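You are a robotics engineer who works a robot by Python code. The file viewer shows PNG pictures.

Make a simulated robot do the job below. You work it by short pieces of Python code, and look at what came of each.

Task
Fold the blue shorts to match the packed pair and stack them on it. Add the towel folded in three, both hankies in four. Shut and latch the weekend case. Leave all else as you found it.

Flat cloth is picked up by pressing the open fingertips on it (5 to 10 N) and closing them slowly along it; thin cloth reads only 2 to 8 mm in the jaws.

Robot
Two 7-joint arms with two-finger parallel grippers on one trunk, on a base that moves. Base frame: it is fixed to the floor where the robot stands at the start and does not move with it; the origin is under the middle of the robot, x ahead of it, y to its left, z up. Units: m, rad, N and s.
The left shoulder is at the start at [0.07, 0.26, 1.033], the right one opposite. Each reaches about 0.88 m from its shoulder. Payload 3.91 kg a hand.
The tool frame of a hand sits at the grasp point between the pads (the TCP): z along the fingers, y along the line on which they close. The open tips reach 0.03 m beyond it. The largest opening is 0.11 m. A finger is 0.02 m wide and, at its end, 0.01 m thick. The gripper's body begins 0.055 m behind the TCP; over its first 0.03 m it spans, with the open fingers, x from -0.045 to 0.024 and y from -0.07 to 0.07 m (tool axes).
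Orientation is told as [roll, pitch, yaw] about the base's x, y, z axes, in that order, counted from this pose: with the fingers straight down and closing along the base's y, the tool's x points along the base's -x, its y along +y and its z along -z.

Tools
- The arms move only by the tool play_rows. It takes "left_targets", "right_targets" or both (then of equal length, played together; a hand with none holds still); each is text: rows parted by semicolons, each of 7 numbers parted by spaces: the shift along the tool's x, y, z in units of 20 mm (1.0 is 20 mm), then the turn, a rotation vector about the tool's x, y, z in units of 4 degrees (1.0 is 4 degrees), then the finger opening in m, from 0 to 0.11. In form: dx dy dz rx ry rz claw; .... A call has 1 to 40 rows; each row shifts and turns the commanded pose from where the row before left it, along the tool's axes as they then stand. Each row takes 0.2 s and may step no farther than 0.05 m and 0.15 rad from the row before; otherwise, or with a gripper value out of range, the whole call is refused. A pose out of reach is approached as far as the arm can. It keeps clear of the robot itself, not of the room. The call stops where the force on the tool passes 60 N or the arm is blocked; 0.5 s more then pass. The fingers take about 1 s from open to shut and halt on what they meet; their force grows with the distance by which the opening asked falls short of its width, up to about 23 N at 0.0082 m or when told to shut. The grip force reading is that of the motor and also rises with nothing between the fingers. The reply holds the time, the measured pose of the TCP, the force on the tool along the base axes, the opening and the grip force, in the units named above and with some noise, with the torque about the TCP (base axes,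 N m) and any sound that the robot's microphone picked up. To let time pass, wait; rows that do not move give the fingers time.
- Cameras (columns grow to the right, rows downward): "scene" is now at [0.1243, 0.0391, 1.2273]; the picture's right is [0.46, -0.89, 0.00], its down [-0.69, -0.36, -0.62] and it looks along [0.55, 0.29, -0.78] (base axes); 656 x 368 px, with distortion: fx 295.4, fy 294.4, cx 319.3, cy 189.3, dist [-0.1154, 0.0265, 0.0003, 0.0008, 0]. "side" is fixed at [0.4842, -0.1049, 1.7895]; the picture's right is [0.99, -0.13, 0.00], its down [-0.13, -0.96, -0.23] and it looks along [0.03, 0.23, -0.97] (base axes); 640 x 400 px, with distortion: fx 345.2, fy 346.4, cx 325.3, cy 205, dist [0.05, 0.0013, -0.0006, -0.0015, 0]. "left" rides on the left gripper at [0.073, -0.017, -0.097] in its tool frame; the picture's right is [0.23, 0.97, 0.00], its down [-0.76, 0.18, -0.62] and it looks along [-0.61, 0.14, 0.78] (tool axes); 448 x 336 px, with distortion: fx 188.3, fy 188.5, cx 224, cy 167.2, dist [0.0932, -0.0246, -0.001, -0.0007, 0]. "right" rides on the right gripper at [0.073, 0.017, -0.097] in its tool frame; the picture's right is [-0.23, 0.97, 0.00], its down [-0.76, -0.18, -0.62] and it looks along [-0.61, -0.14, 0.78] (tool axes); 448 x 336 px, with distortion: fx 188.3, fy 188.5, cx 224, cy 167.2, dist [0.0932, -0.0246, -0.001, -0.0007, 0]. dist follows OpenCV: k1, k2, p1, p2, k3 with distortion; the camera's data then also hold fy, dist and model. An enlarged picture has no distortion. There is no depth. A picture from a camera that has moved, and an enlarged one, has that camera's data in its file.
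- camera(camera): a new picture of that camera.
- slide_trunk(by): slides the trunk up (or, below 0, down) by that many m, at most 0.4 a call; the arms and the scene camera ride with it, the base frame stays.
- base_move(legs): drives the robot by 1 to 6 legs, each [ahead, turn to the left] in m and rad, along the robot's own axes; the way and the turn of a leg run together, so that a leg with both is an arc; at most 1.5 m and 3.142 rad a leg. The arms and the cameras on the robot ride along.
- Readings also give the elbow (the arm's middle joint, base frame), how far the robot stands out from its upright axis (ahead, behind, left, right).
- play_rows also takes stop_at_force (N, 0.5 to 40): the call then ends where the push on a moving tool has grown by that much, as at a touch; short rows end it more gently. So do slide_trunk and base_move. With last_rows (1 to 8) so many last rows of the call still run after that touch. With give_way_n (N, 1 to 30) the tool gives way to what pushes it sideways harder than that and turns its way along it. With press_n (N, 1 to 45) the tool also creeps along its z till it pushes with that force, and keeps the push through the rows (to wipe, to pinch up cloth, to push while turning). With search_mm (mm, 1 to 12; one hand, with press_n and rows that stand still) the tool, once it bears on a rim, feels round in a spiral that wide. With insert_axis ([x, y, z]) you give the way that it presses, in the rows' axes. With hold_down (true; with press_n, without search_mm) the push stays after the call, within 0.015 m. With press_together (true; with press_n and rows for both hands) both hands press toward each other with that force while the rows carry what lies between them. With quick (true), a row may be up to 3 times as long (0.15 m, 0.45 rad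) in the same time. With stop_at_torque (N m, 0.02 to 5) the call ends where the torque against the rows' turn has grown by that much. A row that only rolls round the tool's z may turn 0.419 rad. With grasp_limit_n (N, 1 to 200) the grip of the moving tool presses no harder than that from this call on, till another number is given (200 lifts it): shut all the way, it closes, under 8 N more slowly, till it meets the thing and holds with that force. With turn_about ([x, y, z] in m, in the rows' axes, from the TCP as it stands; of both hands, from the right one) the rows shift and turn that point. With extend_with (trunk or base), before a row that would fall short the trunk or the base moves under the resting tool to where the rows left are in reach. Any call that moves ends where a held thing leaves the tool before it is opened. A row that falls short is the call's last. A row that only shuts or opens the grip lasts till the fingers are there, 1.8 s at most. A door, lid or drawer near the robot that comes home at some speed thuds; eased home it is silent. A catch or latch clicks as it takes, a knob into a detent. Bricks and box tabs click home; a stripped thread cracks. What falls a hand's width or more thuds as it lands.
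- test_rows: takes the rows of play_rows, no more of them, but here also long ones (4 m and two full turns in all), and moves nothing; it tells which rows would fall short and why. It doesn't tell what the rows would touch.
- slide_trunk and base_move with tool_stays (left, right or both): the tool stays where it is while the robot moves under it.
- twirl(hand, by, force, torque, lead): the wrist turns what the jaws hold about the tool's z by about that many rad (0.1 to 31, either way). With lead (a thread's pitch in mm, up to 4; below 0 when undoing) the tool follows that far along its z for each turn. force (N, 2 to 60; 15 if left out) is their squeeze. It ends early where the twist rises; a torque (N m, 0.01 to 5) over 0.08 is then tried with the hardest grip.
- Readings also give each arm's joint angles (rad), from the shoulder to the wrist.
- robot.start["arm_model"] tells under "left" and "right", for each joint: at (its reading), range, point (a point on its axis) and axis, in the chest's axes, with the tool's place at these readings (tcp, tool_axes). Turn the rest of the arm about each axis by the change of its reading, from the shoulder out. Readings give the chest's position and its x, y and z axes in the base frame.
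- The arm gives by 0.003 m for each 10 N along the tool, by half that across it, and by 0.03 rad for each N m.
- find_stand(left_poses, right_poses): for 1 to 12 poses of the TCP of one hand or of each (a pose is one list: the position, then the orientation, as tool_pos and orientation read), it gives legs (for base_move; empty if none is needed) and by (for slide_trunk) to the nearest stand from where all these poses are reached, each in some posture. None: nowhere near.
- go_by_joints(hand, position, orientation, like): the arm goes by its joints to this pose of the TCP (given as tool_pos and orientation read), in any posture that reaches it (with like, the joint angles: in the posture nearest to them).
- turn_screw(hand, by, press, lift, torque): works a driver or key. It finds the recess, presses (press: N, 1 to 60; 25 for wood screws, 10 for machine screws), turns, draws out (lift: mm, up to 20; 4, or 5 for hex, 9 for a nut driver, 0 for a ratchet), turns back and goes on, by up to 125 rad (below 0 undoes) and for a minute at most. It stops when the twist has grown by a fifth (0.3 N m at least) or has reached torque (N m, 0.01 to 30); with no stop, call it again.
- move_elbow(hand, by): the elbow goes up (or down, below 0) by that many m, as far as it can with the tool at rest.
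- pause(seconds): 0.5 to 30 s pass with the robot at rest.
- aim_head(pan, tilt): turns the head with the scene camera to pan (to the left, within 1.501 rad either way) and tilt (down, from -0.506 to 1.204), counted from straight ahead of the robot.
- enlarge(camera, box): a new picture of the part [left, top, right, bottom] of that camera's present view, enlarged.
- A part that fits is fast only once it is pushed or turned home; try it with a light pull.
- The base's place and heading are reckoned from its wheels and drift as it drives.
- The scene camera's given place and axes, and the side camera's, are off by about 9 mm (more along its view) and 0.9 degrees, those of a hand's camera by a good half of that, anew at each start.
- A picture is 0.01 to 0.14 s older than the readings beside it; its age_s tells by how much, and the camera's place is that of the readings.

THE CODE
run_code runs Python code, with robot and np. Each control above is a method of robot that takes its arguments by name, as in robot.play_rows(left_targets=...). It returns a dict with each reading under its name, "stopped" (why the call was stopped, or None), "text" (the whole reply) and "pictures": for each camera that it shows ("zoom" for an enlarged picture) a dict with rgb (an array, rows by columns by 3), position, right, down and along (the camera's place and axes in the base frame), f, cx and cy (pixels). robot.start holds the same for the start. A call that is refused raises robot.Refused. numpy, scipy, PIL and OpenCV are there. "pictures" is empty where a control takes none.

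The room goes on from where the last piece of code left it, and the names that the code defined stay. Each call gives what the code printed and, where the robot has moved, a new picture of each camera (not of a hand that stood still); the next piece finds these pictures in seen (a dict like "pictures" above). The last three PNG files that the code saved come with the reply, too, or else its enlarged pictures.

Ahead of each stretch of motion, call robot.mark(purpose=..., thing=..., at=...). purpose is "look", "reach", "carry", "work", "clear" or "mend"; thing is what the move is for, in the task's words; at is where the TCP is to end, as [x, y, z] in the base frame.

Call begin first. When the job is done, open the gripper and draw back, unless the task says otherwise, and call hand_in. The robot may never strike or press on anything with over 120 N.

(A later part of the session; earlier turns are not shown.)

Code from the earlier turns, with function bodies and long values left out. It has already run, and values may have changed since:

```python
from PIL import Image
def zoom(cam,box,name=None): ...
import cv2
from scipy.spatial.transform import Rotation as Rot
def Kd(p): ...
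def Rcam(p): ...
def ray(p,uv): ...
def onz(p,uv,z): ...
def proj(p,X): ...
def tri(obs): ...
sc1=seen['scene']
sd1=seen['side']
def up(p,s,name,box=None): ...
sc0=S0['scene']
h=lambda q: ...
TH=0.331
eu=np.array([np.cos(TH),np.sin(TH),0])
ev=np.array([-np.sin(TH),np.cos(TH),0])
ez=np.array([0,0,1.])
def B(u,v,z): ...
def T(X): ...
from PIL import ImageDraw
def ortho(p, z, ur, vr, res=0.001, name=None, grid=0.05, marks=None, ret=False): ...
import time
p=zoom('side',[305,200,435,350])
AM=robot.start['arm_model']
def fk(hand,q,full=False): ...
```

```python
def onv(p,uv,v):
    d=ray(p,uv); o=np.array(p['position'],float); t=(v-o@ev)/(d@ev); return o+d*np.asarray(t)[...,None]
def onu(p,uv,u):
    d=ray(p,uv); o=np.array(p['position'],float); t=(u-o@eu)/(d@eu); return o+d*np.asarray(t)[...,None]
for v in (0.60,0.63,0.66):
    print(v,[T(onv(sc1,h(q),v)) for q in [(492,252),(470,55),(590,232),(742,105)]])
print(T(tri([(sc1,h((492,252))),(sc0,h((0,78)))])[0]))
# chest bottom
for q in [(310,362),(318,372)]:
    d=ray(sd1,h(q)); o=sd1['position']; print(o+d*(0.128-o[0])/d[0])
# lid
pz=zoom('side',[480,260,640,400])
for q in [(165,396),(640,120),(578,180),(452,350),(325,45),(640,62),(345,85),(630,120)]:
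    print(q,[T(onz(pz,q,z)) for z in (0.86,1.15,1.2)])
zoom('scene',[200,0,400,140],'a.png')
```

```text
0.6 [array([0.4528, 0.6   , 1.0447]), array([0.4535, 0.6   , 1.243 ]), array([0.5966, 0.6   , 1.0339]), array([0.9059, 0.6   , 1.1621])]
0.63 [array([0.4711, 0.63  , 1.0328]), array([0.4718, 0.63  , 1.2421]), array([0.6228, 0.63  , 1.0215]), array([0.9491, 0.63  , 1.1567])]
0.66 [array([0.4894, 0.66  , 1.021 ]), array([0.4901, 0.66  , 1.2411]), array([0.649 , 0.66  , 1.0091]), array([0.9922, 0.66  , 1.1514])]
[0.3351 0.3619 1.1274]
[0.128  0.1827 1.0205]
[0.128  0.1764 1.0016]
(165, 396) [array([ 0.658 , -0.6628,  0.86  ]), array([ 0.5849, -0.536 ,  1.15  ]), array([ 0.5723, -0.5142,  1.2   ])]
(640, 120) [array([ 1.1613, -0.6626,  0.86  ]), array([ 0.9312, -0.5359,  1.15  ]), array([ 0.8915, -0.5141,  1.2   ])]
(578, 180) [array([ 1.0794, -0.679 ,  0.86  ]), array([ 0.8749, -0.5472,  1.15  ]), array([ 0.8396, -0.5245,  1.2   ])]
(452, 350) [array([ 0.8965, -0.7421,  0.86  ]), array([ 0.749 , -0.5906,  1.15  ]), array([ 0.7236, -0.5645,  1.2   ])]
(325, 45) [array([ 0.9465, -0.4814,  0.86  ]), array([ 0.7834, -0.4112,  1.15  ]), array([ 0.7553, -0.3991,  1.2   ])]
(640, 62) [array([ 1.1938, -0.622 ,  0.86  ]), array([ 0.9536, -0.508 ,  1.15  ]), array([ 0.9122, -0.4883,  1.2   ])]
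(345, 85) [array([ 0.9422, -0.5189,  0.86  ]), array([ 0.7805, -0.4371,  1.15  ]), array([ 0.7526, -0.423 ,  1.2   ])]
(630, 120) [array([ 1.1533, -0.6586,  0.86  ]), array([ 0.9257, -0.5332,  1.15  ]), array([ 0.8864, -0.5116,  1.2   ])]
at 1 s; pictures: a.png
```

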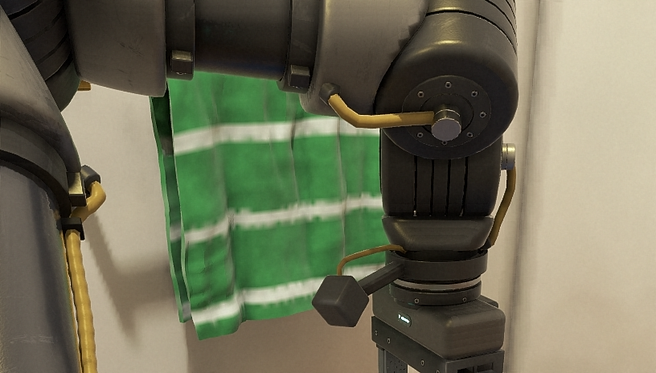

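```python
lib=r'''
import numpy as np
from scipy.spatial.transform import Rotation as Rot
from scipy.optimize import least_squares
R0=np.array([[-1,0,0],[0,1,0],[0,0,-1.]])
def rz(a): c,s=np.cos(a),np.sin(a); return np.array([[c,-s,0],[s,c,0],[0,0,1.]])
def rx(a): c,s=np.cos(a),np.sin(a); return np.array([[1,0,0],[0,c,-s],[0,s,c]])
def ry(a): c,s=np.cos(a),np.sin(a); return np.array([[c,0,s],[0,1,0],[-s,0,c]])
LO=np.array([-1.15192,-0.40143,-2.56563,0.03491,-1.46608,-2.00713,-3.00197]);HI=np.array([2.96706,2.56563,2.56563,2.51327,1.46608,2.00713,3.00197])
def fk2(hand,q):
    s=1 if hand=='left' else -1
    P=np.zeros((7,3));A=np.zeros((7,3))
    p=np.array([0.07,0.26*s,0]);R=ry(-q[0]);P[0]=p;A[0]=[0,-1,0]
    P[1]=p;A[1]=R[:,0]*s;R=R@rx(s*q[1])
    P[2]=p;A[2]=R[:,2]*s;R=R@rz(s*q[2])
    p=p+R@np.array([0.031,0,-0.3784]);P[3]=p;A[3]=-R[:,1];R=R@ry(-q[3])
    p=p+R@np.array([-0.031,0,-0.232]);P[4]=p;A[4]=R[:,0]*s;R=R@rx(s*q[4])
    p=p+R@np.array([0,0,-0.0775]);P[5]=p;A[5]=-R[:,1];R=R@ry(-q[5])
    P[6]=p;A[6]=R[:,2]*s;R=R@rz(s*q[6])
    return p+R@np.array([0,0,-0.19]),R@R0,P,A
def rlog(R):
    w=np.array([R[2,1]-R[1,2],R[0,2]-R[2,0],R[1,0]-R[0,1]])/2; s=np.linalg.norm(w); c=(np.trace(R)-1)/2
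    if s<1e-8: return w if c>0 else Rot.from_matrix(R).as_rotvec()
    return w/s*np.arctan2(s,c)
def ik(hand,x,R,q0,it=60,m=0.03):
    q=np.array(q0,float)
    for k in range(it):
        p,Rc,P,A=fk2(hand,q)
        e=np.r_[x-p,0.25*rlog(R@Rc.T)]
        if np.linalg.norm(e)<2e-4: break
        J=np.vstack([np.cross(A,p-P).T,0.25*A.T])
        n=np.linalg.norm(e); ee=e*min(1,0.12/n)
        for rep in range(3):
            dq=J.T@np.linalg.solve(J@J.T+1e-4*np.eye(6),ee)
            bad=((q<=LO+m+1e-9)&(dq<0))|((q>=HI-m-1e-9)&(dq>0))
            if not (bad&(np.abs(J).sum(0)>0)).any(): break
            J[:,bad]=0
        dq*=min(1,0.5/(np.abs(dq).max()+1e-12))
        q=np.clip(q+dq,LO+m,HI-m)
    return q,float(np.linalg.norm(e))
'''
open('kin.py','w').write(lib); exec(lib)
for hd in ('left','right'):
    q=np.array(AM[hd]['at']); print(fk2(hd,q)[0],AM[hd]['tcp'],fk2(hd,q)[1].T.round(3).tolist())
# table-frame helpers: stand=(u,v,heading rel. table,chest z)
def RT(yaw=0,lu=0,lv=0):
    "tool orientation in table frame; yaw about z; fingers lean toward +u by lu and +v by lv"
    a=np.array([lv,-lu,0.]); return Rot.from_rotvec(a).as_matrix()@rz(yaw)@R0
def tochest(st,x,R):
    Z=rz(-st[2]); return Z@(np.array(x,float)-[st[0],st[1],st[3]]),Z@R
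def armpts(hand,q):
    p,R,P,A=fk2(hand,q); L=[]
    for t in np.linspace(0,1,6): L.append(np.r_[P[1]+(P[3]-P[1])*t,0.065])
    for t in np.linspace(0.25,1,4): L.append(np.r_[P[3]+(P[4]-P[3])*t,0.05])
    L.append(np.r_[P[5],0.05]); L.append(np.r_[p-R[:,2]*0.13,0.045])
    for s in (-1,1): L.append(np.r_[p+R@np.array([-0.01,0.04*s,-0.08]),0.038])
    L.append(np.r_[p+R@np.array([0.08,-0.017 if hand=='left' else 0.017,-0.105]),0.03])
    return np.array(L)
def boxd(X,lo,hi):
    d=np.maximum(np.array(lo)-X,X-np.array(hi)); return np.linalg.norm(np.maximum(d,0),axis=1)+np.minimum(d.max(1),0)
ENV={'wallL':([-2,0.69,0],[2,2,3]),'wallR':([-2,-2,0],[2,-0.57,3]),'wallB':([1.06,-2,0],[2,2,3]),'towel':([0.44,0.615,1.02],[0.97,0.7,1.35]),
 'lid':([0.405,-0.57,0.86],[0.945,-0.482,1.23]),'table':([0.355,-0.54,0.7],[1.055,0.67,0.77]),'case':([0.405,-0.48,0.77],[0.945,-0.135,0.862])}
def clear(hand,q,st,skip=()):
    L=armpts(hand,q); X=L[:,:3]@rz(st[2]).T+[st[0],st[1],st[3]]
    out={k:float((boxd(X,*b)-L[:,3]).min()) for k,b in ENV.items() if k not in skip}
    out['chest']=float((boxd(L[3:,:3],[-0.06,-0.176,-0.1],[0.128,0.176,0.07])-L[3:,3]).min())
    out['head']=float((boxd(L[3:,:3],[-0.06,-0.07,0.07],[0.14,0.07,0.27])-L[3:,3]).min())
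    return out
def armgap(ql,qr):
    a=armpts('left',ql);b=armpts('right',qr)
    return float((np.linalg.norm(a[:,None,:3]-b[None,:,:3],axis=2)-a[:,None,3]-b[None,:,3]).min())
st0=(0,0,-TH,1.0324)
qL0=np.array(AM['left']['at']);qR0=np.array(AM['right']['at'])
print(clear('left',qL0,st0),clear('right',qR0,st0))
def ori(Rt):
    "table-frame tool rotation -> base rpy"
    return Rot.from_matrix(rz(TH)@Rt@R0.T).as_euler('xyz')
def pose(x,Rt): return [float(a) for a in np.r_[B(*x),ori(Rt)]]
hem=[(0.43,0.59,0.805),(0.43,0.3,1.0),(0.43,0.02,0.82)]
wst=[(0.81,0.49,0.805),(0.81,0.3,0.95),(0.81,0.11,0.82)]
for lu in (0,0.35):
  for name,(Lp,Rp) in {'Lhem':(hem,wst),'Lwaist':(wst,hem)}.items():
    f=lambda P:[pose(x,RT(0,lu if x[0]>0.6 else 0)) for x in P]
    print(lu,name,robot.find_stand(left_poses=f(Lp),right_poses=f(Rp))['text'])
```

```text
[ 0.3543  0.5246 -0.0096] [0.3542, 0.5245, -0.0094] [[-1.0, 0.0, -0.001], [0.0, 1.0, -0.001], [0.001, -0.001, -1.0]]
[ 0.3116  0.0554 -0.0099] [0.3115, 0.0551, -0.0098] [[-1.0, -0.001, -0.0], [-0.001, 1.0, -0.0], [0.0, -0.0, -1.0]]
{'wallL': 0.15886609576475558, 'wallR': 0.7281374115593997, 'wallB': 0.4941094843948735, 'towel': 0.1613886865220818, 'lid': 0.6845922890342293, 'table': 0.2675557502346863, 'case': 0.4061352206716795, 'chest': 0.1958238731886089, 'head': 0.2856621528145946} {'wallL': 0.6662591190081459, 'wallR': 0.2127744707265063, 'wallB': 0.6868613409985682, 'towel': 0.5999364699489488, 'lid': 0.19854642029316955, 'table': 0.2950436380275199, 'case': 0.2247439344076135, 'chest': 0.0765783346846482, 'head': 0.06162483589790736}
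0 Lhem legs: None
by: None
0 Lwaist legs: None
by: None
0.35 Lhem legs: None
by: None
0.35 Lwaist legs: None
by: None
at 1 s; pictures: scene, side
```

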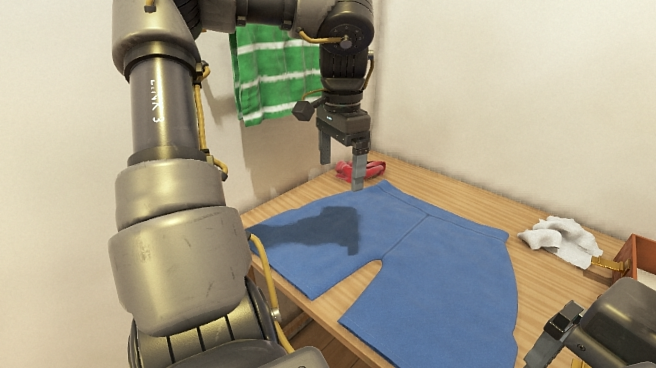

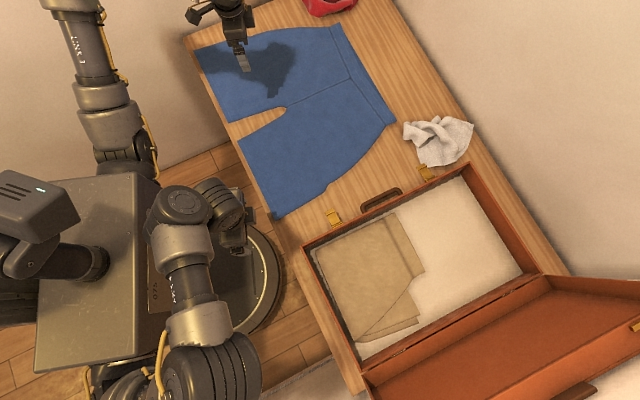

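```python
import shutil,os
print(shutil.which('gcc'),shutil.which('cc'),os.cpu_count())
lib2=r'''
def allik(hand,x,R,n7=72,n6=41,m=0.04):
    "all postures (sampled over q7) that reach chest-frame pose x,R"
    s=1 if hand=='left' else -1
    S=np.array([0.07,0.26*s,0]); Rw=R@R0.T; W=x-0.19*R[:,2]
    if np.linalg.norm(W-S)>0.692: return np.zeros((0,7))
    q7=np.linspace(LO[6]+m,HI[6]-m,n7); g6=np.linspace(LO[5]+m,HI[5]-m,n6)
    c,sn=np.cos(s*q7),np.sin(s*q7)
    X6=np.outer(c,Rw[:,0])-np.outer(sn,Rw[:,1]); Y6=np.outer(sn,Rw[:,0])+np.outer(c,Rw[:,1]); Z6=Rw[:,2]
    def ev_(X6,q6):
        c=np.cos(q6)[...,None];sn=np.sin(q6)[...,None]
        X5=c*X6-sn*Z6; Z5=sn*X6+c*Z6
        P5=W+0.0775*Z5; D=S-P5; dx=(D*X5).sum(-1); Dp=D-dx[...,None]*X5; dz=np.linalg.norm(Dp,axis=-1)
        return X5,Z5,P5,dx,dz,Dp
    out=[]
    for sg in (1,-1):
        X5,Z5,P5,dx,dz,Dp=ev_(X6[:,None,:],np.broadcast_to(g6,(n7,n6)))
        F=np.hypot(dx-0.031,sg*dz-0.232)-np.hypot(0.031,0.3784)
        i,j=np.nonzero(F[:,:-1]*F[:,1:]<0)
        if not len(i): continue
        a=g6[j].copy();b=g6[j+1].copy();fa=F[i,j];fb=F[i,j+1]
        for k in range(4):
            q6=a+(b-a)*fa/(fa-fb)
            X5,Z5,P5,dx,dz,Dp=ev_(X6[i],q6); f=np.hypot(dx-0.031,sg*dz-0.232)-np.hypot(0.031,0.3784)
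            w=f*fa>0; a=np.where(w,q6,a);fa=np.where(w,f,fa);b=np.where(w,b,q6);fb=np.where(w,fb,f)
        Z4=sg*Dp/dz[:,None]; Y4=np.cross(Z4,X5)
        q5=s*np.arctan2(-(Z5*Y4).sum(1),(Z5*Z4).sum(1))
        q4=np.arctan2(dx-0.031,sg*dz-0.232)-np.arctan2(-0.031,0.3784)
        c=np.cos(q4)[:,None];sn=np.sin(q4)[:,None]
        X3=c*X5-sn*Z4; Z3=sn*X5+c*Z4
        for br in (0,1):
            a2=np.arcsin(np.clip(-Z3[:,1],-1,1))
            if br: a2=s*np.pi-a2
            c2=np.cos(a2); c2=np.where(np.abs(c2)<1e-9,1e-9,c2)
            q1=np.arctan2(-Z3[:,0]/c2,Z3[:,2]/c2); q1=np.where(q1<-2,q1+2*np.pi,q1)
            q3=s*np.arctan2(X3[:,1]/c2,Y4[:,1]/c2)
            Q=np.c_[q1,s*a2,q3,q4,q5,q6,q7[i]]
            mm=np.array([m,m,m,m+0.1,m,0,0])
            out.append(Q[((Q>=LO+mm-1e-9)&(Q<=HI-m+1e-9)).all(1)])
    return np.vstack(out) if out else np.zeros((0,7))
def _rb(ax,a):
    c,s=np.cos(a),np.sin(a);M=np.zeros((len(a),3,3));i,j=[(1,2),(2,0),(0,1)][ax]
    M[:,ax,ax]=1;M[:,i,i]=c;M[:,j,j]=c;M[:,i,j]=-s;M[:,j,i]=s;return M
RAD=np.array([.065]*6+[.05]*4+[.05,.045,.038,.038,.03])
def armptsB(hand,Q):
    s=1 if hand=='left' else -1; S=np.array([0.07,0.26*s,0])
    R=_rb(1,-Q[:,0])@_rb(0,s*Q[:,1])@_rb(2,s*Q[:,2]); E=S+R@np.array([0.031,0,-0.3784])
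    R=R@_rb(1,-Q[:,3]); P5=E+R@np.array([-0.031,0,-0.232]); R=R@_rb(0,s*Q[:,4]); W=P5-0.0775*R[:,:,2]
    R=R@_rb(1,-Q[:,5])@_rb(2,s*Q[:,6]); p=W-0.19*R[:,:,2]; R=R@R0
    L=[S+(E-S)*t for t in np.linspace(0,1,6)]+[E+(P5-E)*t for t in np.linspace(.25,1,4)]+[W,p-0.13*R[:,:,2]]
    L+=[p+R@np.array([-0.01,0.04*k,-0.08]) for k in (-1,1)]+[p+R@np.array([0.08,-0.017*s,-0.105])]
    return np.stack(L,1)
def boxdB(X,lo,hi):
    d=np.maximum(np.array(lo)-X,X-np.array(hi)); return np.linalg.norm(np.maximum(d,0),axis=-1)+np.minimum(d.max(-1),0)
'''
open('kin.py','a').write(lib2); exec(lib2)
for hd,q in (('left',qL0),('right',qR0)):
    p,R,_,_=fk2(hd,q); t=time.time(); Q=allik(hd,p,R); print(time.time()-t,len(Q),max(np.linalg.norm(fk2(hd,a)[0]-p)+np.linalg.norm(fk2(hd,a)[1]-R) for a in Q),Q[np.argmin(np.abs(Q-q).max(1))],q)
def clearB(hand,Q,st,skip=(),det=False,upto=15):
    L=armptsB(hand,Q)[:,:upto]; rad=RAD[:upto]; X=L@rz(st[2]).T+[st[0],st[1],st[3]]
    out={k:(boxdB(X,*b)-rad).min(1) for k,b in ENV.items() if k not in skip}
    out['chest']=(boxdB(L[:,3:],[-0.06,-0.176,-0.1],[0.128,0.176,0.07])-rad[3:]).min(1)
    out['head']=(boxdB(L[:,3:],[-0.06,-0.07,0.07],[0.14,0.07,0.27])-rad[3:]).min(1)
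    return out if det else np.min(list(out.values()),axis=0)
def best(hand,st,x,Rt,skip=(),upto=12):
    Q=allik(hand,*tochest(st,x,Rt),n7=48,n6=31)
    if not len(Q): return -1,None
    c=clearB(hand,Q,st,skip,upto=upto); i=np.argmax(c); return c[i],Q[i]
```

```text
None None 2
0.0065152645111083984 5 1.7046013545052727e-06 [ 0.0039  2.4761 -0.1052  1.9595 -1.0456  0.782   2.1276] [-0.0021  2.3506  0.0592  1.9398 -1.2732  0.7344  2.0806]
0.0012874603271484375 4 9.85611361154371e-08 [ 2.4042 -0.081  -1.522   1.912  -1.1874  0.7563 -2.5448] [ 2.3984 -0.0817 -1.515   1.911  -1.198   0.7538 -2.5471]
at 1 s; pictures: none, as the robot has not moved
```

```python
import itertools
def basefits(st):
    # column (x -0.2..-0.05) must stay before the table edge; base radius .29 within walls
    c=np.array([[-0.04,0.08],[-0.04,-0.08]])@rz(st[2])[:2,:2].T+st[:2]
    return c[:,0].max()<0.33 and -0.24<st[1]<0.37
hem=[((0.43,0.59,0.805),RT(0)),((0.43,0.3,1.0),RT(0)),((0.43,0.02,0.82),RT(0))]
res=[]
t=time.time()
for lu in (0,0.4):
  wst=[((0.81,0.485,0.805),RT(0,lu)),((0.81,0.3,0.95),RT(0,lu)),((0.81,0.12,0.82),RT(0,lu))]
  for name,(Lp,Rp) in {'Lhem':(hem,wst),'Lwaist':(wst,hem)}.items():
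    res=[]
    for st in itertools.product(np.arange(0.05,0.36,0.04),np.arange(0.0,0.37,0.05),np.arange(-0.6,0.91,0.2),(1.0,1.1,1.2)):
        if not basefits(st): continue
        m=1
        for hd,P in (('right',Rp),('left',Lp)):
            for x,Rt in P:
                m=min(m,best(hd,st,x,Rt)[0])
                if m<0: break
            if m<0: break
        if m>=0: res.append((m,st))
    res.sort(reverse=True); print(lu,name,len(res),time.time()-t)
    for m,st in res[:8]: print('  ',round(m,3),np.round(st,2))
```

```text
0 Lhem 0 1.1178998947143555
0 Lwaist 0 1.7261347770690918
0.4 Lhem 0 3.0815699100494385
0.4 Lwaist 0 3.6571149826049805
at 1 s; pictures: none, as the robot has not moved
```

```python
def best(hand,st,x,Rt,skip=(),upto=12):
    Q=allik(hand,*tochest(st,x,Rt),n7=150,n6=25)
    if not len(Q): return -1,None
    c=clearB(hand,Q,st,skip,upto=upto); i=np.argmax(c); return c[i],Q[i]
sk=tuple(ENV.keys())
for dz in (-0.05,-0.15,-0.25,-0.35,-0.45,-0.55):
    print('tcp-chest',dz,' y from 0.6 to -0.45')
    for x in np.arange(0.8,0.14,-0.05):
        s=''
        for y in np.arange(0.6,-0.46,-0.05):
            c,q=best('left',(0,0,0,1.0),(x,y,1+dz),RT(0),sk)
            s+=' #' if c>0.02 else (' +' if c>0 else (' -' if q is not None else ' .'))
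        print('%.2f'%x,s)
```

```text
tcp-chest -0.05  y from 0.6 to -0.45
0.80  . . . . . . . . . . . . . . . . . . . . . .
0.75  . . . . . . . . . . . . . . . . . . . . . .
0.70  . . # . . . . . . . . . . . . . . . . . . .
0.65  . . . . # # # # # # # . . . . . . . . . . .
0.60  # # # # # # # # # # # # # . . . . . . . . .
0.55  # # # # # # # # # # # # # # . . . . . . . .
0.50  # # # # # # # # # # . # # # # . . . . . . .
0.45  # # # # # # # # . . # # # # # . . . . . . .
0.40  # # # # # # . . . # # # # # # . . . . . . .
0.35  # # # # . # . . # . # # # # # # . . . . . .
0.30  # # # # # . . . . . # . # # # # . . . . . .
0.25  # # # # . . . . . . . # . # # # . . . . . .
0.20  # # # . . . . . . . . . - - - . . . . . . .
0.15  # . . . . . . . . . . . - . - . . . . . . .
tcp-chest -0.15  y from 0.6 to -0.45
0.80  . . . . . . . . . . . . . . . . . . . . . .
0.75  . . . . . # # # # . . . . . . . . . . . . .
0.70  . . # # . . . . . . . # # . . . . . . . . .
0.65  # . # # # # # # # # # # # . . . . . . . . .
0.60  # # # # # # # # # # # # # # . . . . . . . .
0.55  # # # # # # # # # # # # # # . . . . . . . .
0.50  # # # # # # # # # . # # # # # . . . . . . .
0.45  # # # # # # # . . # # # # # # . . . . . . .
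0.40  # # # # # . . . . # # # # # # . . . . . . .
0.35  # # # . # # . . . # # # # # # . . . . . . .
0.30  # # . # . . . . . . . # # # # . . . . . . .
0.25  # . # . . . . . . . . . # # # . . . . . . .
0.20  # # . . . . . . . . . . + . . . . . . . . .
0.15  # # . . . . . . . . . . . . . . . . . . . .
tcp-chest -0.25  y from 0.6 to -0.45
0.80  . . . . . . . . . . . . . . . . . . . . . .
0.75  . . . . . # # # # . . . . . . . . . . . . .
0.70  . . # # # # # # # # # # # . . . . . . . . .
0.65  # # # # # # # # # # # # # . . . . . . . . .
0.60  # # # # # # # # # # # # # # . . . . . . . .
0.55  # # # # # # # # # # # # # # . . . . . . . .
0.50  # # # # # # # # # . # # # # # . . . . . . .
0.45  # # # # # # # . . # # # # # # . . . . . . .
0.40  # # # # # . . . . # # # # # # . . . . . . .
0.35  # # # . # # . . . # . # # # # . . . . . . .
0.30  # # . # . . . . . . . # . # # . . . . . . .
0.25  # . # . . . . . . . . . . # . . . . . . . .
0.20  # . . . . . . . . . . . . . . . . . . . . .
0.15  # # . . . . . . . . . . . . . . . . . . . .
tcp-chest -0.35  y from 0.6 to -0.45
0.80  . . . . . . . . . . . . . . . . . . . . . .
0.75  . . . . . . . . . . . . . . . . . . . . . .
0.70  . . . # # # # # # # # # . . . . . . . . . .
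0.65  . # # # # # # # # # # # # . . . . . . . . .
0.60  # # # # # # # # # # # # # # . . . . . . . .
0.55  # # # # # # # # # # # # # # . . . . . . . .
0.50  # # # # # # # # # # # # # # # . . . . . . .
0.45  # # # # # # # # . . # # # # # . . . . . . .
0.40  # # # # # # # . . # # # # # # . . . . . . .
0.35  # # # # . . . . . . . # # # # . . . . . . .
0.30  # # # . # . . . . # . . # # # . . . . . . .
0.25  # # . # . . . . . . . . . # . . . . . . . .
0.20  # # # . . . . . . . . . . . . . . . . . . .
0.15  # . # . . . . . . . . . . . . . . . . . . .
tcp-chest -0.45  y from 0.6 to -0.45
0.80  . . . . . . . . . . . . . . . . . . . . . .
0.75  . . . . . . . . . . . . . . . . . . . . . .
0.70  . . . . . # # # # # . . . . . . . . . . . .
0.65  . . # # # # # # # # # # # . . . . . . . . .
0.60  # # # # # # # # # # # # # # . . . . . . . .
0.55  # # # # # # # # # # # # # # . . . . . . . .
0.50  # # # # # # # # # # # # # # # . . . . . . .
0.45  # # # # # # # # # # # # # # # . . . . . . .
0.40  # # # # # # # # # . # # # # # . . . . . . .
0.35  # # # # # # # . . # # # # # # # . . . . . .
0.30  # # # # # # . . # # # # # # # # . . . . . .
0.25  # # # # . # . # # # . # # # . # . . . . . .
0.20  # # # . # # # . # # # # . . . . . . . . . .
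0.15  # # # # # . . . . # . . . . . . . . . . . .
tcp-chest -0.55  y from 0.6 to -0.45
0.80  . . . . . . . . . . . . . . . . . . . . . .
0.75  . . . . . . . . . . . . . . . . . . . . . .
0.70  . . . . . . . . . . . . . . . . . . . . . .
0.65  . . . . . # # # # . . . . . . . . . . . . .
0.60  . . # # # # # # # # # # . . . . . . . . . .
0.55  # # # # # # # # # # # # # # . . . . . . . .
0.50  # # # # # # # # # # # # # # . . . . . . . .
0.45  # # # # # # # # # # # # # # # . . . . . . .
0.40  # # # # # # # # # # # # # # # . . . . . . .
0.35  # # # # # # # # # # # # # # # # . . . . . .
0.30  # # # # # # # # # # # # # # # # . . . . . .
0.25  # # # # # # # # # # # # # # # # . . . . . .
0.20  # # # # # # # # # # # # # # # # # . . . . .
0.15  # # # # # # # # # # # # # # # # # . . . . .
at 1 s; pictures: none, as the robot has not moved
```

```python
def bestany(hd,st,x,Rs):
    b=-1
    for Rt in Rs:
        b=max(b,best(hd,st,x,Rt)[0])
        if b>0.04: break
    return b
hemO=[((0.43,0.59,0.805),[RT(0),RT(0,0.35),RT(0,-0.35)]),((0.43,0.02,0.82),[RT(0),RT(0,0,0.4),RT(0,0,-0.4),RT(0,-0.4,0),RT(0,-0.3,-0.3)]),((0.43,0.3,1.0),[RT(0),RT(0,-0.4),RT(0,0,-0.4),RT(0,0,0.4)])]
wstO=[((0.81,0.485,0.805),[RT(0),RT(0,0.35),RT(0,0,0.35),RT(0,0.25,0.25)]),((0.81,0.12,0.82),[RT(0),RT(0,0.4)]),((0.81,0.3,0.95),[RT(0),RT(0,0.4)])]
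t=time.time()
for name,(Lp,Rp),hs in (('Lhem',(hemO,wstO),np.arange(0,1.5,0.15)),('Lwaist',(wstO,hemO),np.arange(-0.6,0.5,0.2))):
    res=[]
    for st in itertools.product(np.arange(0.1,0.38,0.045),np.arange(-0.1,0.37,0.05),hs,(1.15,1.25,1.35)):
        if not basefits(st): continue
        m=1
        for hd,P in (('right',Rp),('left',Lp)):
            for x,Rs in P:
                m=min(m,bestany(hd,st,x,Rs))
                if m<0: break
            if m<0: break
        if m>=0: res.append((m,st))
    res.sort(reverse=True); print(name,len(res),time.time()-t)
    for m,st in res[:25]: print('  ',round(m,3),np.round(st,2))
```

```text
Lhem 66 10.900068759918213
   0.037 [0.28 0.2  0.3  1.25]
   0.037 [0.28 0.   0.9  1.25]
   0.037 [0.28 0.   0.75 1.25]
   0.037 [ 0.24 -0.05  0.9   1.15]
   0.037 [0.28 0.   1.05 1.25]
   0.037 [0.24 0.05 1.05 1.25]
   0.037 [0.24 0.   0.9  1.25]
   0.037 [0.28 0.05 1.05 1.25]
   0.037 [0.24 0.05 0.9  1.25]
   0.037 [0.19 0.   0.9  1.25]
   0.037 [ 0.24 -0.05  1.05  1.15]
   0.037 [ 0.28 -0.05  1.05  1.15]
   0.037 [0.19 0.05 0.75 1.25]
   0.037 [0.24 0.1  1.05 1.25]
   0.037 [0.28 0.05 0.9  1.35]
   0.037 [ 0.28 -0.05  1.05  1.25]
   0.037 [ 0.28 -0.1   1.05  1.15]
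   0.037 [0.24 0.05 1.2  1.25]
   0.037 [0.28 0.1  0.9  1.35]
   0.037 [0.24 0.1  1.05 1.35]
   0.037 [0.24 0.05 0.75 1.25]
   0.037 [0.28 0.05 0.75 1.25]
   0.037 [0.24 0.15 1.05 1.35]
   0.037 [0.28 0.1  1.05 1.35]
   0.037 [0.24 0.05 0.9  1.35]
Lwaist 0 12.250687599182129
at 1 s; pictures: none, as the robot has not moved
```

```python
lib3=r'''
def fkB(hand,Q):
    s=1 if hand=='left' else -1; S=np.array([0.07,0.26*s,0])
    R=_rb(1,-Q[:,0])@_rb(0,s*Q[:,1])@_rb(2,s*Q[:,2]); E=S+R@np.array([0.031,0,-0.3784])
    R=R@_rb(1,-Q[:,3]); P5=E+R@np.array([-0.031,0,-0.232]); R=R@_rb(0,s*Q[:,4]); W=P5-0.0775*R[:,:,2]
    R=R@_rb(1,-Q[:,5])@_rb(2,s*Q[:,6]); p=W-0.19*R[:,:,2]; R=R@R0
    L=[S+(E-S)*t for t in np.linspace(0,1,6)]+[E+(P5-E)*t for t in np.linspace(.25,1,4)]+[W,p-0.13*R[:,:,2]]
    L+=[p+R@np.array([-0.01,0.04*k,-0.08]) for k in (-1,1)]+[p+R@np.array([0.08,-0.017*s,-0.105])]
    return p,R,np.stack(L,1)
CH=[([-0.06,-0.176,-0.16],[0.128,0.176,0.07]),([-0.06,-0.07,0.07],[0.14,0.07,0.27])]
def evalpath(Qs,st,keys,marg=0.045,skip=()):
    "Qs: dict hand->(N,7); keys: dict hand->(X(N,3),R(N,3,3),W(N,3))"
    Z=rz(st[2]); o=np.array([st[0],st[1],st[3]]); res=[]; info={}; Ls={}
    for hd,Q in Qs.items():
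        X,Rt,W=keys[hd][:3]; p,R,L=fkB(hd,Q); Ls[hd]=L
        wp=keys[hd][3] if len(keys[hd])>3 else 1
        pw=p@Z.T+o; Rw=Z@R; Lw=L@Z.T+o
        er=Rot.from_matrix(np.transpose(Rt,(0,2,1))@Rw).as_rotvec()
        ds={k:(boxdB(Lw,*b)-RAD) for k,b in ENV.items() if k not in skip}
        for k in ('table','case'):
            if k in ds: ds[k]=ds[k]+0.03
        ds['self']=np.minimum(*[boxdB(L[:,3:],*b)-RAD[3:] for b in CH])+0.01
        lim=np.minimum(Q-LO-np.array([0,0,0,0.25,0,0,0]),HI-Q)
        res+=[(100*wp*(pw-X)).ravel(),(W*er).ravel(),(8*np.maximum(0.12-lim,0)).ravel(),0.25*np.diff(Q,axis=0).ravel()]
        res+=[25*np.maximum(marg-d,0).max(1) for d in ds.values()]
        info[hd]=dict(p=pw,R=Rw,perr=np.linalg.norm(pw-X,axis=1),er=er,lim=lim.min(1),d={k:d.min(1) for k,d in ds.items()},Q=Q,L=Lw)
    if len(Ls)==2:
        g=(np.linalg.norm(Ls['left'][:,3:,None]-Ls['right'][:,None,3:],axis=-1)-RAD[3:,None]-RAD[None,3:]).min((1,2))
        res.append(25*np.maximum(0.04-g,0)); info['gap']=g
    return np.concatenate(res),info
def optpath(keys,st0,Q0,free=(0,1,2,3),stw=(0.3,0.3,0.1,0.3),nfev=40,skip=(),fixq0=None,marg=0.045):
    hs=list(keys); N=len(keys[hs[0]][0]); free=list(free); st0=np.array(st0,float)
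    def un(z):
        st=st0.copy(); st[free]=z[7*N*len(hs):]
        return {h_:z[7*N*i:7*N*(i+1)].reshape(N,7) for i,h_ in enumerate(hs)},st
    def f(z):
        Qs,st=un(z); r=evalpath(Qs,st,keys,marg,skip)[0]
        ex=[np.array(stw)*(st-st0),[30*max(st[0]-0.30,0),30*max(st[3]-1.41,0),30*max(st[1]-0.33,0),30*max(-0.2-st[1],0)]]
        if fixq0: ex+=[5*(Qs[h_][0]-fixq0[h_]) for h_ in fixq0]
        return np.concatenate([r]+ex)
    z0=np.r_[np.concatenate([np.broadcast_to(Q0[h_],(N,7)).ravel() for h_ in hs]),st0[free]]
    s=least_squares(f,z0,max_nfev=nfev,method='trf',x_scale=1.0)
    Qs,st=un(s.x); return s.cost,st,evalpath(Qs,st,keys,marg,skip)[1]
def report(info):
    for hd in ('left','right'):
        if hd not in info: continue
        I=info[hd]
        for i in range(len(I['p'])):
            k=min(I['d'],key=lambda k:I['d'][k][i]); z=I['R'][i][:,2]
            print(hd[0],i,I['p'][i].round(3),'e%.3f'%I['perr'][i],'lean',np.degrees(np.arctan2(z[:2],-z[2])).round(0),'yaw%4.0f'%np.degrees(np.arctan2(-I['R'][i][0,1],I['R'][i][1,1])),'lim%.2f'%I['lim'][i],k,'%.3f'%I['d'][k][i],I['Q'][i].round(2),('gap%.3f'%info['gap'][i]) if 'gap' in info else '')
'''
open('kin.py','a').write(lib3); exec(lib3)
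ZT=0.77
def arc(u,v0,v1,N=7,hf=0.95,z0=ZT+0.035,z1=ZT+0.05):
    a=np.linspace(0,np.pi,N); c=(v0+v1)/2; r=(v0-v1)/2
    return np.c_[np.full(N,u),c+r*np.cos(a),z0+(z1-z0)*a/np.pi+hf*abs(r)*np.sin(a)]
def mk(X,Rt,w0,w):
    N=len(X); W=np.tile(np.array(w,float),(N,1)); W[0]=w0
    return X,np.broadcast_to(Rt,(N,3,3)).copy(),W
keys={'left':mk(arc(0.425,0.592,0.012,hf=0.88),RT(np.pi/2),(30,2,1),(0.5,0.5,0.5)),'right':mk(arc(0.82,0.485,0.118),RT(np.pi/2),(30,2,1),(0.5,0.5,0.5))}
qLn=np.array([0.3,0.3,0,1.2,-0.2,-1.4,0.]);qRn=qLn.copy()
t=time.time()
for s0 in [(0.24,0.05,0.8,1.3),(0.22,0.2,0.3,1.3)]:
    c,st,info=optpath(keys,s0,{'left':qLn,'right':qRn},nfev=60)
    print(c,st,time.time()-t); report(info)
```

```text
0.5764567261378574 [ 0.304  -0.0177  1.2187  1.3988] 1.4935407638549805
l 0 [0.425 0.591 0.805] e0.001 lean [ 1. 16.] yaw  87 lim0.30 towel 0.035 [ 0.6  -0.1  -0.57  0.71 -0.04 -1.09  0.88] gap0.253
l 1 [0.425 0.553 0.935] e0.000 lean [-5. 16.] yaw  82 lim0.33 towel 0.043 [ 0.52 -0.03 -0.63  1.33 -0.04 -1.68  0.82] gap0.240
l 2 [0.425 0.447 1.031] e0.000 lean [10. 20.] yaw  86 lim0.12 self 0.044 [ 0.36  0.03 -0.74  1.96  0.13 -1.89  0.95] gap0.224
l 3 [0.425 0.302 1.068] e0.000 lean [27. 15.] yaw  83 lim0.12 self 0.044 [ 0.12  0.02 -0.87  2.35  0.09 -1.89  1.11] gap0.185
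l 4 [0.425 0.157 1.036] e0.000 lean [27. -6.] yaw  99 lim0.12 self 0.034 [-0.15 -0.03 -1.02  2.37  0.18 -1.89  1.3 ] gap0.130
l 5 [0.425 0.051 0.945] e0.000 lean [16. -9.] yaw  85 lim0.28 self 0.043 [-0.18  0.03 -1.26  2.09 -0.04 -1.73  1.52] gap0.104
l 6 [0.425 0.012 0.82 ] e0.000 lean [ 13. -12.] yaw  85 lim0.44 self 0.043 [-0.22  0.04 -1.23  1.69 -0.05 -1.36  1.51] gap0.123
r 0 [0.82  0.485 0.805] e0.001 lean [0. 9.] yaw  87 lim0.12 self 0.096 [ 0.75  0.07  0.14  0.4  -0.06 -1.01 -0.4 ] gap0.253
r 1 [0.82  0.46  0.895] e0.000 lean [-0. -2.] yaw  90 lim0.42 self 0.086 [ 0.67  0.08  0.08  0.88 -0.12 -1.59 -0.35] gap0.240
r 2 [0.82  0.393 0.961] e0.000 lean [3. 1.] yaw  90 lim0.12 self 0.066 [ 0.45  0.06  0.2   1.48 -0.24 -1.89 -0.33] gap0.224
r 3 [0.82  0.302 0.987] e0.000 lean [12. 10.] yaw  87 lim0.12 self 0.057 [ 0.19  0.02  0.33  1.95 -0.32 -1.89 -0.37] gap0.185
r 4 [0.82  0.21  0.966] e0.000 lean [15.  5.] yaw  87 lim0.12 self 0.062 [-0.01  0.02  0.42  2.11 -0.35 -1.89 -0.41] gap0.130
r 5 [0.82  0.143 0.905] e0.000 lean [10. -7.] yaw  88 lim0.12 self 0.068 [-0.11  0.05  0.46  1.99 -0.37 -1.89 -0.41] gap0.104
r 6 [0.82  0.118 0.82 ] e0.000 lean [ 6. -9.] yaw  89 lim0.34 self 0.075 [-0.16  0.09  0.44  1.74 -0.39 -1.67 -0.38] gap0.123
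12.751660058249492 [0.2095 0.1537 1.1505 1.4737] 5.813582181930542
l 0 [0.424 0.591 0.805] e0.001 lean [ 2. 16.] yaw  78 lim0.15 self 0.026 [ 0.69 -0.25 -1.46  0.43 -0.54 -0.74  2.01] gap0.252
l 1 [0.425 0.553 0.935] e0.000 lean [15. 21.] yaw  85 lim0.45 self 0.044 [ 0.38  0.05 -1.1   1.48 -0.09 -1.34  1.57] gap0.258
l 2 [0.425 0.447 1.031] e0.000 lean [26. 13.] yaw  83 lim0.45 self 0.043 [ 0.21  0.04 -1.14  1.92  0.21 -1.53  1.32] gap0.194
l 3 [0.425 0.302 1.068] e0.000 lean [37. -3.] yaw  72 lim0.40 self 0.040 [-0.05 -0.   -1.19  2.1   0.12 -1.42  1.2 ] gap0.137
l 4 [0.427 0.156 1.028] e0.008 lean [ 150. -149.] yaw 138 lim-0.18 self -0.016 [ 0.08 -0.58  1.5   0.13 -0.25 -2.06  0.45] gap0.136
l 5 [0.425 0.051 0.945] e0.000 lean [ 53. -39.] yaw  78 lim0.39 self 0.033 [-0.22 -0.01 -1.42  1.5  -0.13 -0.53  1.48] gap0.040
l 6 [0.424 0.013 0.821] e0.001 lean [ 45. -35.] yaw  86 lim0.18 self 0.003 [-0.11 -0.22 -1.68  0.85 -0.01 -0.2   1.82] gap0.124
r 0 [0.82  0.485 0.805] e0.001 lean [0. 7.] yaw  85 lim0.12 self 0.105 [ 0.58  0.23  0.28  0.4  -0.19 -0.91 -0.54] gap0.252
r 1 [0.82  0.46  0.895] e0.000 lean [7. 5.] yaw  90 lim0.68 self 0.102 [ 0.32  0.28  0.19  1.13 -0.62 -1.31 -0.07] gap0.258
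r 2 [0.82  0.393 0.961] e0.000 lean [17.  3.] yaw  87 lim0.46 self 0.100 [ 0.12  0.25  0.32  1.61 -0.66 -1.55 -0.05] gap0.194
r 3 [0.82  0.302 0.987] e0.000 lean [21. -2.] yaw  86 lim0.34 self 0.095 [-0.05  0.19  0.49  1.86 -0.61 -1.67 -0.22] gap0.137
r 4 [0.82  0.21  0.966] e0.000 lean [16. -8.] yaw  87 lim0.33 self 0.087 [-0.16  0.14  0.65  1.89 -0.42 -1.68 -0.56] gap0.136
r 5 [0.82  0.143 0.905] e0.000 lean [10. -8.] yaw  88 lim0.48 self 0.076 [-0.2   0.08  0.75  1.73  0.01 -1.53 -1.11] gap0.040
r 6 [0.82  0.118 0.82 ] e0.000 lean [ 13. -13.] yaw  86 lim0.39 self 0.061 [-0.01 -0.02  0.84  1.37  0.66 -1.12 -1.8 ] gap0.124
at 1 s; pictures: none, as the robot has not moved
```

```python
LOG=[]
def keep(r,show=True):
    global last
    last=r; LOG.append({k:v for k,v in r.items() if k not in('pictures','text')})
    if show: brief(r)
    return r
def Rbase(o): return Rot.from_euler('xyz',o).as_matrix()@R0
def cur(hd,r=None):
    r=r or last
    return T(r[hd+'_tool_pos']),rz(-TH)@Rbase(r[hd+'_orientation'])
def stand(r=None):
    r=r or last; c=T(r['chest position']); ax=np.array(r['chest axes'])[0]
    return np.array([c[0],c[1],np.arctan2(ax[1],ax[0])-TH,c[2]])
def brief(r):
    st=stand(r); print('t',r['time'],'stopped:',r['stopped'],'stand',st.round(3))
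    for hd in ('left','right'):
        x,R=cur(hd,r); z=R[:,2]; q=np.array(r[hd+'_joint angles'])
        d=clearB(hd,q[None],st,det=True,skip=('table',)); k=min(d,key=lambda k:d[k][0])
        print(' ',hd[0],x.round(4),'lean',np.degrees(np.arctan2(z[:2],-z[2])).round(0),'yaw%.0f'%np.degrees(np.arctan2(-R[0,1],R[1,1])),'open',r[hd+'_opening'],'grip',r[hd+'_gripper_force'],'F',T(r[hd+'_contact_force']).round(1),'q',q.round(2),k,'%.3f'%d[k][0])
    known=('time','left_','right_','trunk travel','robot x','stands out','chest ','head pan')
    for l in r['text'].split('\n'):
        if not l.startswith(known): print('   >',l)
robot.mark(purpose='reach',thing='blue shorts',at=[0.3545,0.525,1.37])
r=keep(robot.slide_trunk(by=0.35))
zoom('side',[0,120,320,400],'a.png')
```

```text
t 6.3 stopped: None stand [ 0.     0.    -0.331  1.382]
  l [0.5058 0.3813 1.3723] lean [-0. -0.] yaw-19 open 0.1101 grip 0.0 F [-0.1  0.   0.1] q [-0.    2.35  0.06  1.94 -1.27  0.74  2.08] wallL 0.159
  r [ 0.3128 -0.0487  1.3719] lean [0. 0.] yaw-19 open 0.1101 grip 0.0 F [ 0.4 -0.3 -0.1] q [ 2.4  -0.08 -1.52  1.91 -1.2   0.75 -2.55] head 0.062
at 6 s; pictures: scene, right, left, side, a.png
```

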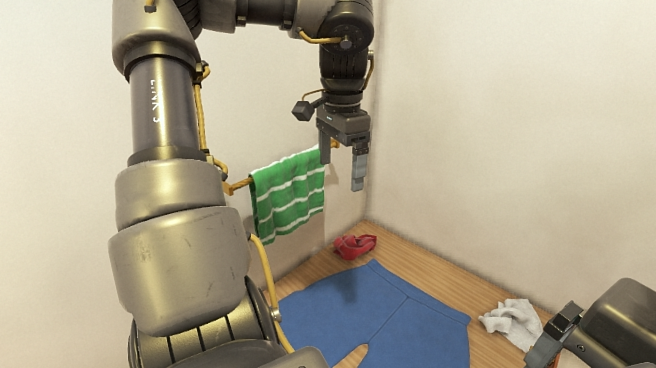

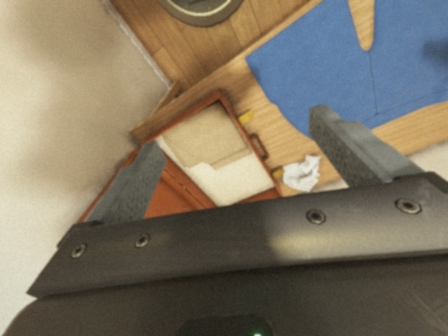

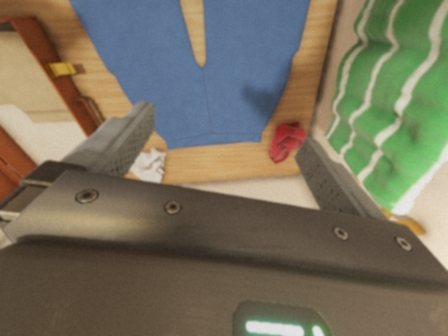

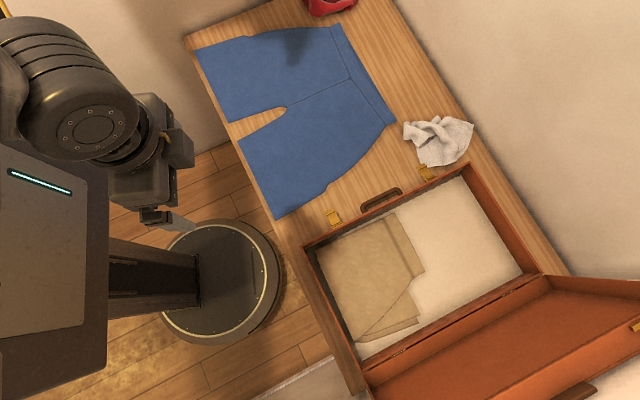

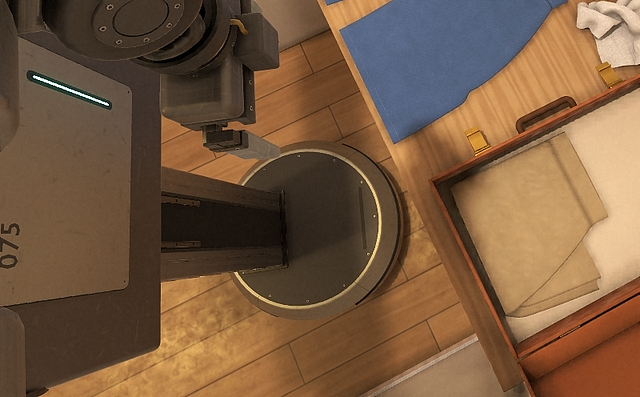

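```python
pz=zoom('side',[0,120,320,400])
def onx(p,uv,x):
    d=ray(p,uv); o=np.array(p['position'],float); return o+d*(x-o[0])/d[0]
print('chest bottom',onx(pz,(160,345),0.128),onx(pz,(160,200),0.128))
for z in (0.2,0.3,0.35):
    print(z,'col',onz(pz,(287,191),z),onz(pz,(288,266),z),'ring',onz(pz,(381,222),z),onz(pz,(305,151),z),onz(pz,(305,308),z),onz(pz,(402,222),z))
for x in (-0.05,-0.08,0):
    print(x,onx(pz,(162,168),x),onx(pz,(162,280),x))
sc2=seen['scene']; sd2=seen['side']; lf2=seen['left']; rt2=seen['right']
pt=zoom('scene',[210,125,370,255],'a.png'); PT=pt
up(lf2,2.5,'b.png')
```

```text
chest bottom [ 0.128  -0.1754  1.1878] [ 0.128  -0.0125  1.1898]
0.2 col [-0.0592  0.1152  0.2   ] [-0.0678 -0.1153  0.2   ] ring [ 0.2284 -0.0208  0.2   ] [0.0052 0.2368 0.2   ] [-0.0232 -0.2443  0.2   ] [ 0.2937 -0.0296  0.2   ]
0.3 col [-0.0251  0.1014  0.3   ] [-0.0331 -0.1146  0.3   ] ring [ 0.2445 -0.0261  0.3   ] [0.0353 0.2153 0.3   ] [ 0.0088 -0.2356  0.3   ] [ 0.3057 -0.0343  0.3   ]
0.35 col [-0.008   0.0945  0.35  ] [-0.0157 -0.1143  0.35  ] ring [ 0.2525 -0.0288  0.35  ] [0.0504 0.2046 0.35  ] [ 0.0247 -0.2312  0.35  ] [ 0.3117 -0.0367  0.35  ]
-0.05 [-0.05    0.0927  0.8847] [-0.05   -0.1052  0.8826]
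-0.08 [-0.08    0.1038  0.8339] [-0.08   -0.1053  0.8316]
0 [0.     0.0742 0.9694] [ 0.     -0.1052  0.9674]
at 6 s; pictures: a.png, b.png
```

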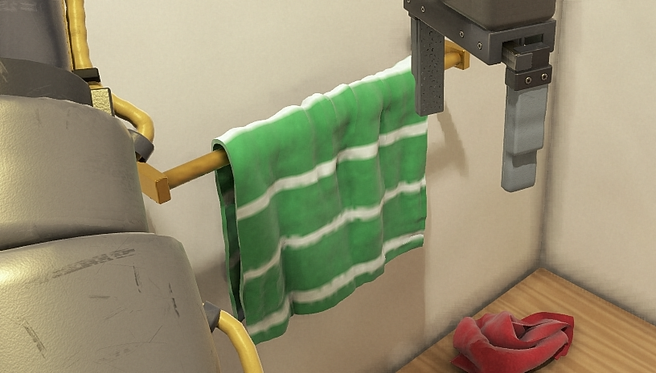

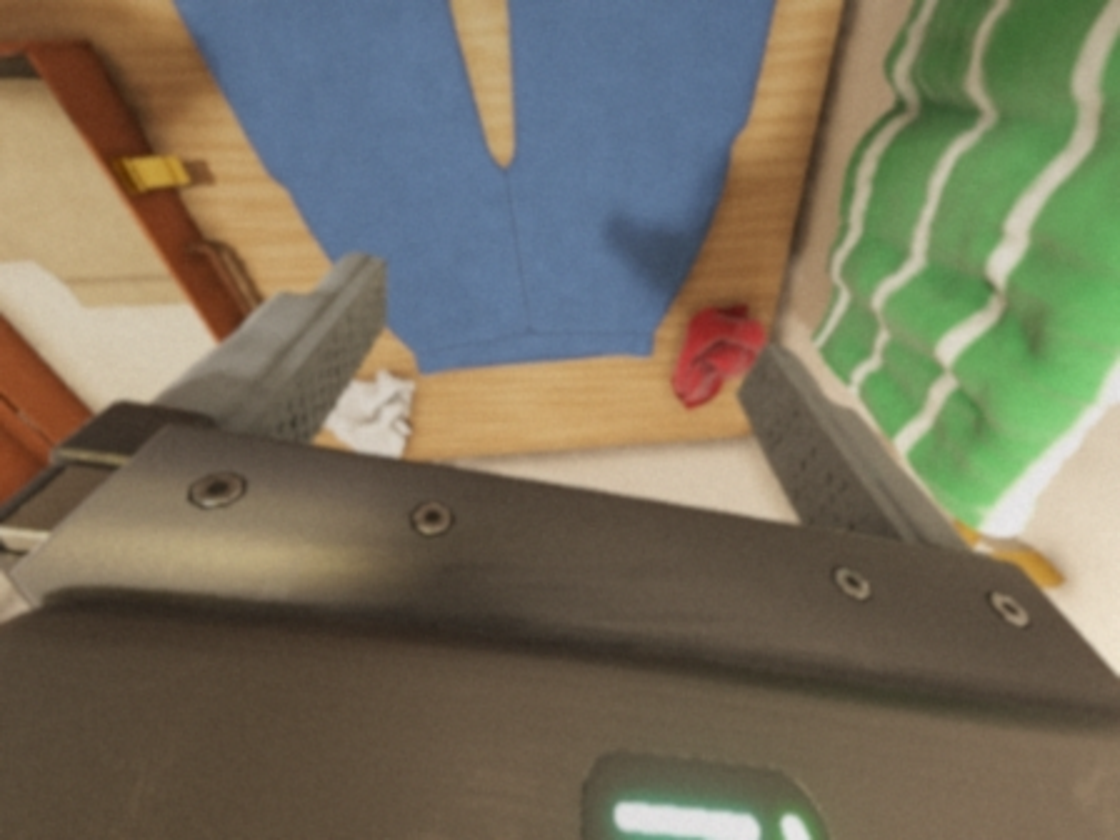

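```python
X,e=tri([(sc1,h((492,252))),(PT,(253,344))]); print('towel near bottom',T(X),e)
X,e=tri([(lf2,(np.array((820,347))+.5)/2.5-.5),(PT,(425,245))]); print('towel far bottom',T(X),e)
X,e=tri([(lf2,(np.array((990,530))+.5)/2.5-.5),(PT,(412,60))]); print('towel far top',T(X),e)
for v in (0.58,0.6,0.62):
    print(v,[T(onv(PT,q,v)).round(3) for q in [(165,183),(222,157),(222,138),(412,60),(455,58),(253,344),(425,245)]])
ortho(sd2,0.775,(0.25,1.1),(-0.2,0.8),0.001,'a.png')
ortho(sc2,0.775,(0.25,1.1),(-0.2,0.8),0.001,'b.png')
ortho(lf2,0.775,(0.25,1.1),(-0.2,0.8),0.001,'c.png')
```

```text
towel near bottom [0.4526 0.5974 1.0454] [0.00120691220656742, 0.0012069122065674514]
towel far bottom [0.7463 0.6474 0.9889] [0.007608349061832213, 0.007608349061832279]
towel far top [0.7612 0.6757 1.2312] [0.0011105818336988012, 0.0011105818336988183]
0.58 [array([0.384, 0.58 , 1.271]), array([0.438, 0.58 , 1.272]), array([0.44 , 0.58 , 1.289]), array([0.664, 0.58 , 1.289]), array([0.728, 0.58 , 1.272]), array([0.443, 0.58 , 1.063]), array([0.685, 0.58 , 1.055])]
0.6 [array([0.394, 0.6  , 1.258]), array([0.45 , 0.6  , 1.259]), array([0.452, 0.6  , 1.277]), array([0.684, 0.6  , 1.277]), array([0.751, 0.6  , 1.259]), array([0.456, 0.6  , 1.042]), array([0.707, 0.6  , 1.034])]
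0.62 [array([0.404, 0.62 , 1.245]), array([0.462, 0.62 , 1.246]), array([0.465, 0.62 , 1.265]), array([0.705, 0.62 , 1.265]), array([0.774, 0.62 , 1.246]), array([0.468, 0.62 , 1.021]), array([0.728, 0.62 , 1.013])]
at 6 s; pictures: a.png, b.png, c.png
```

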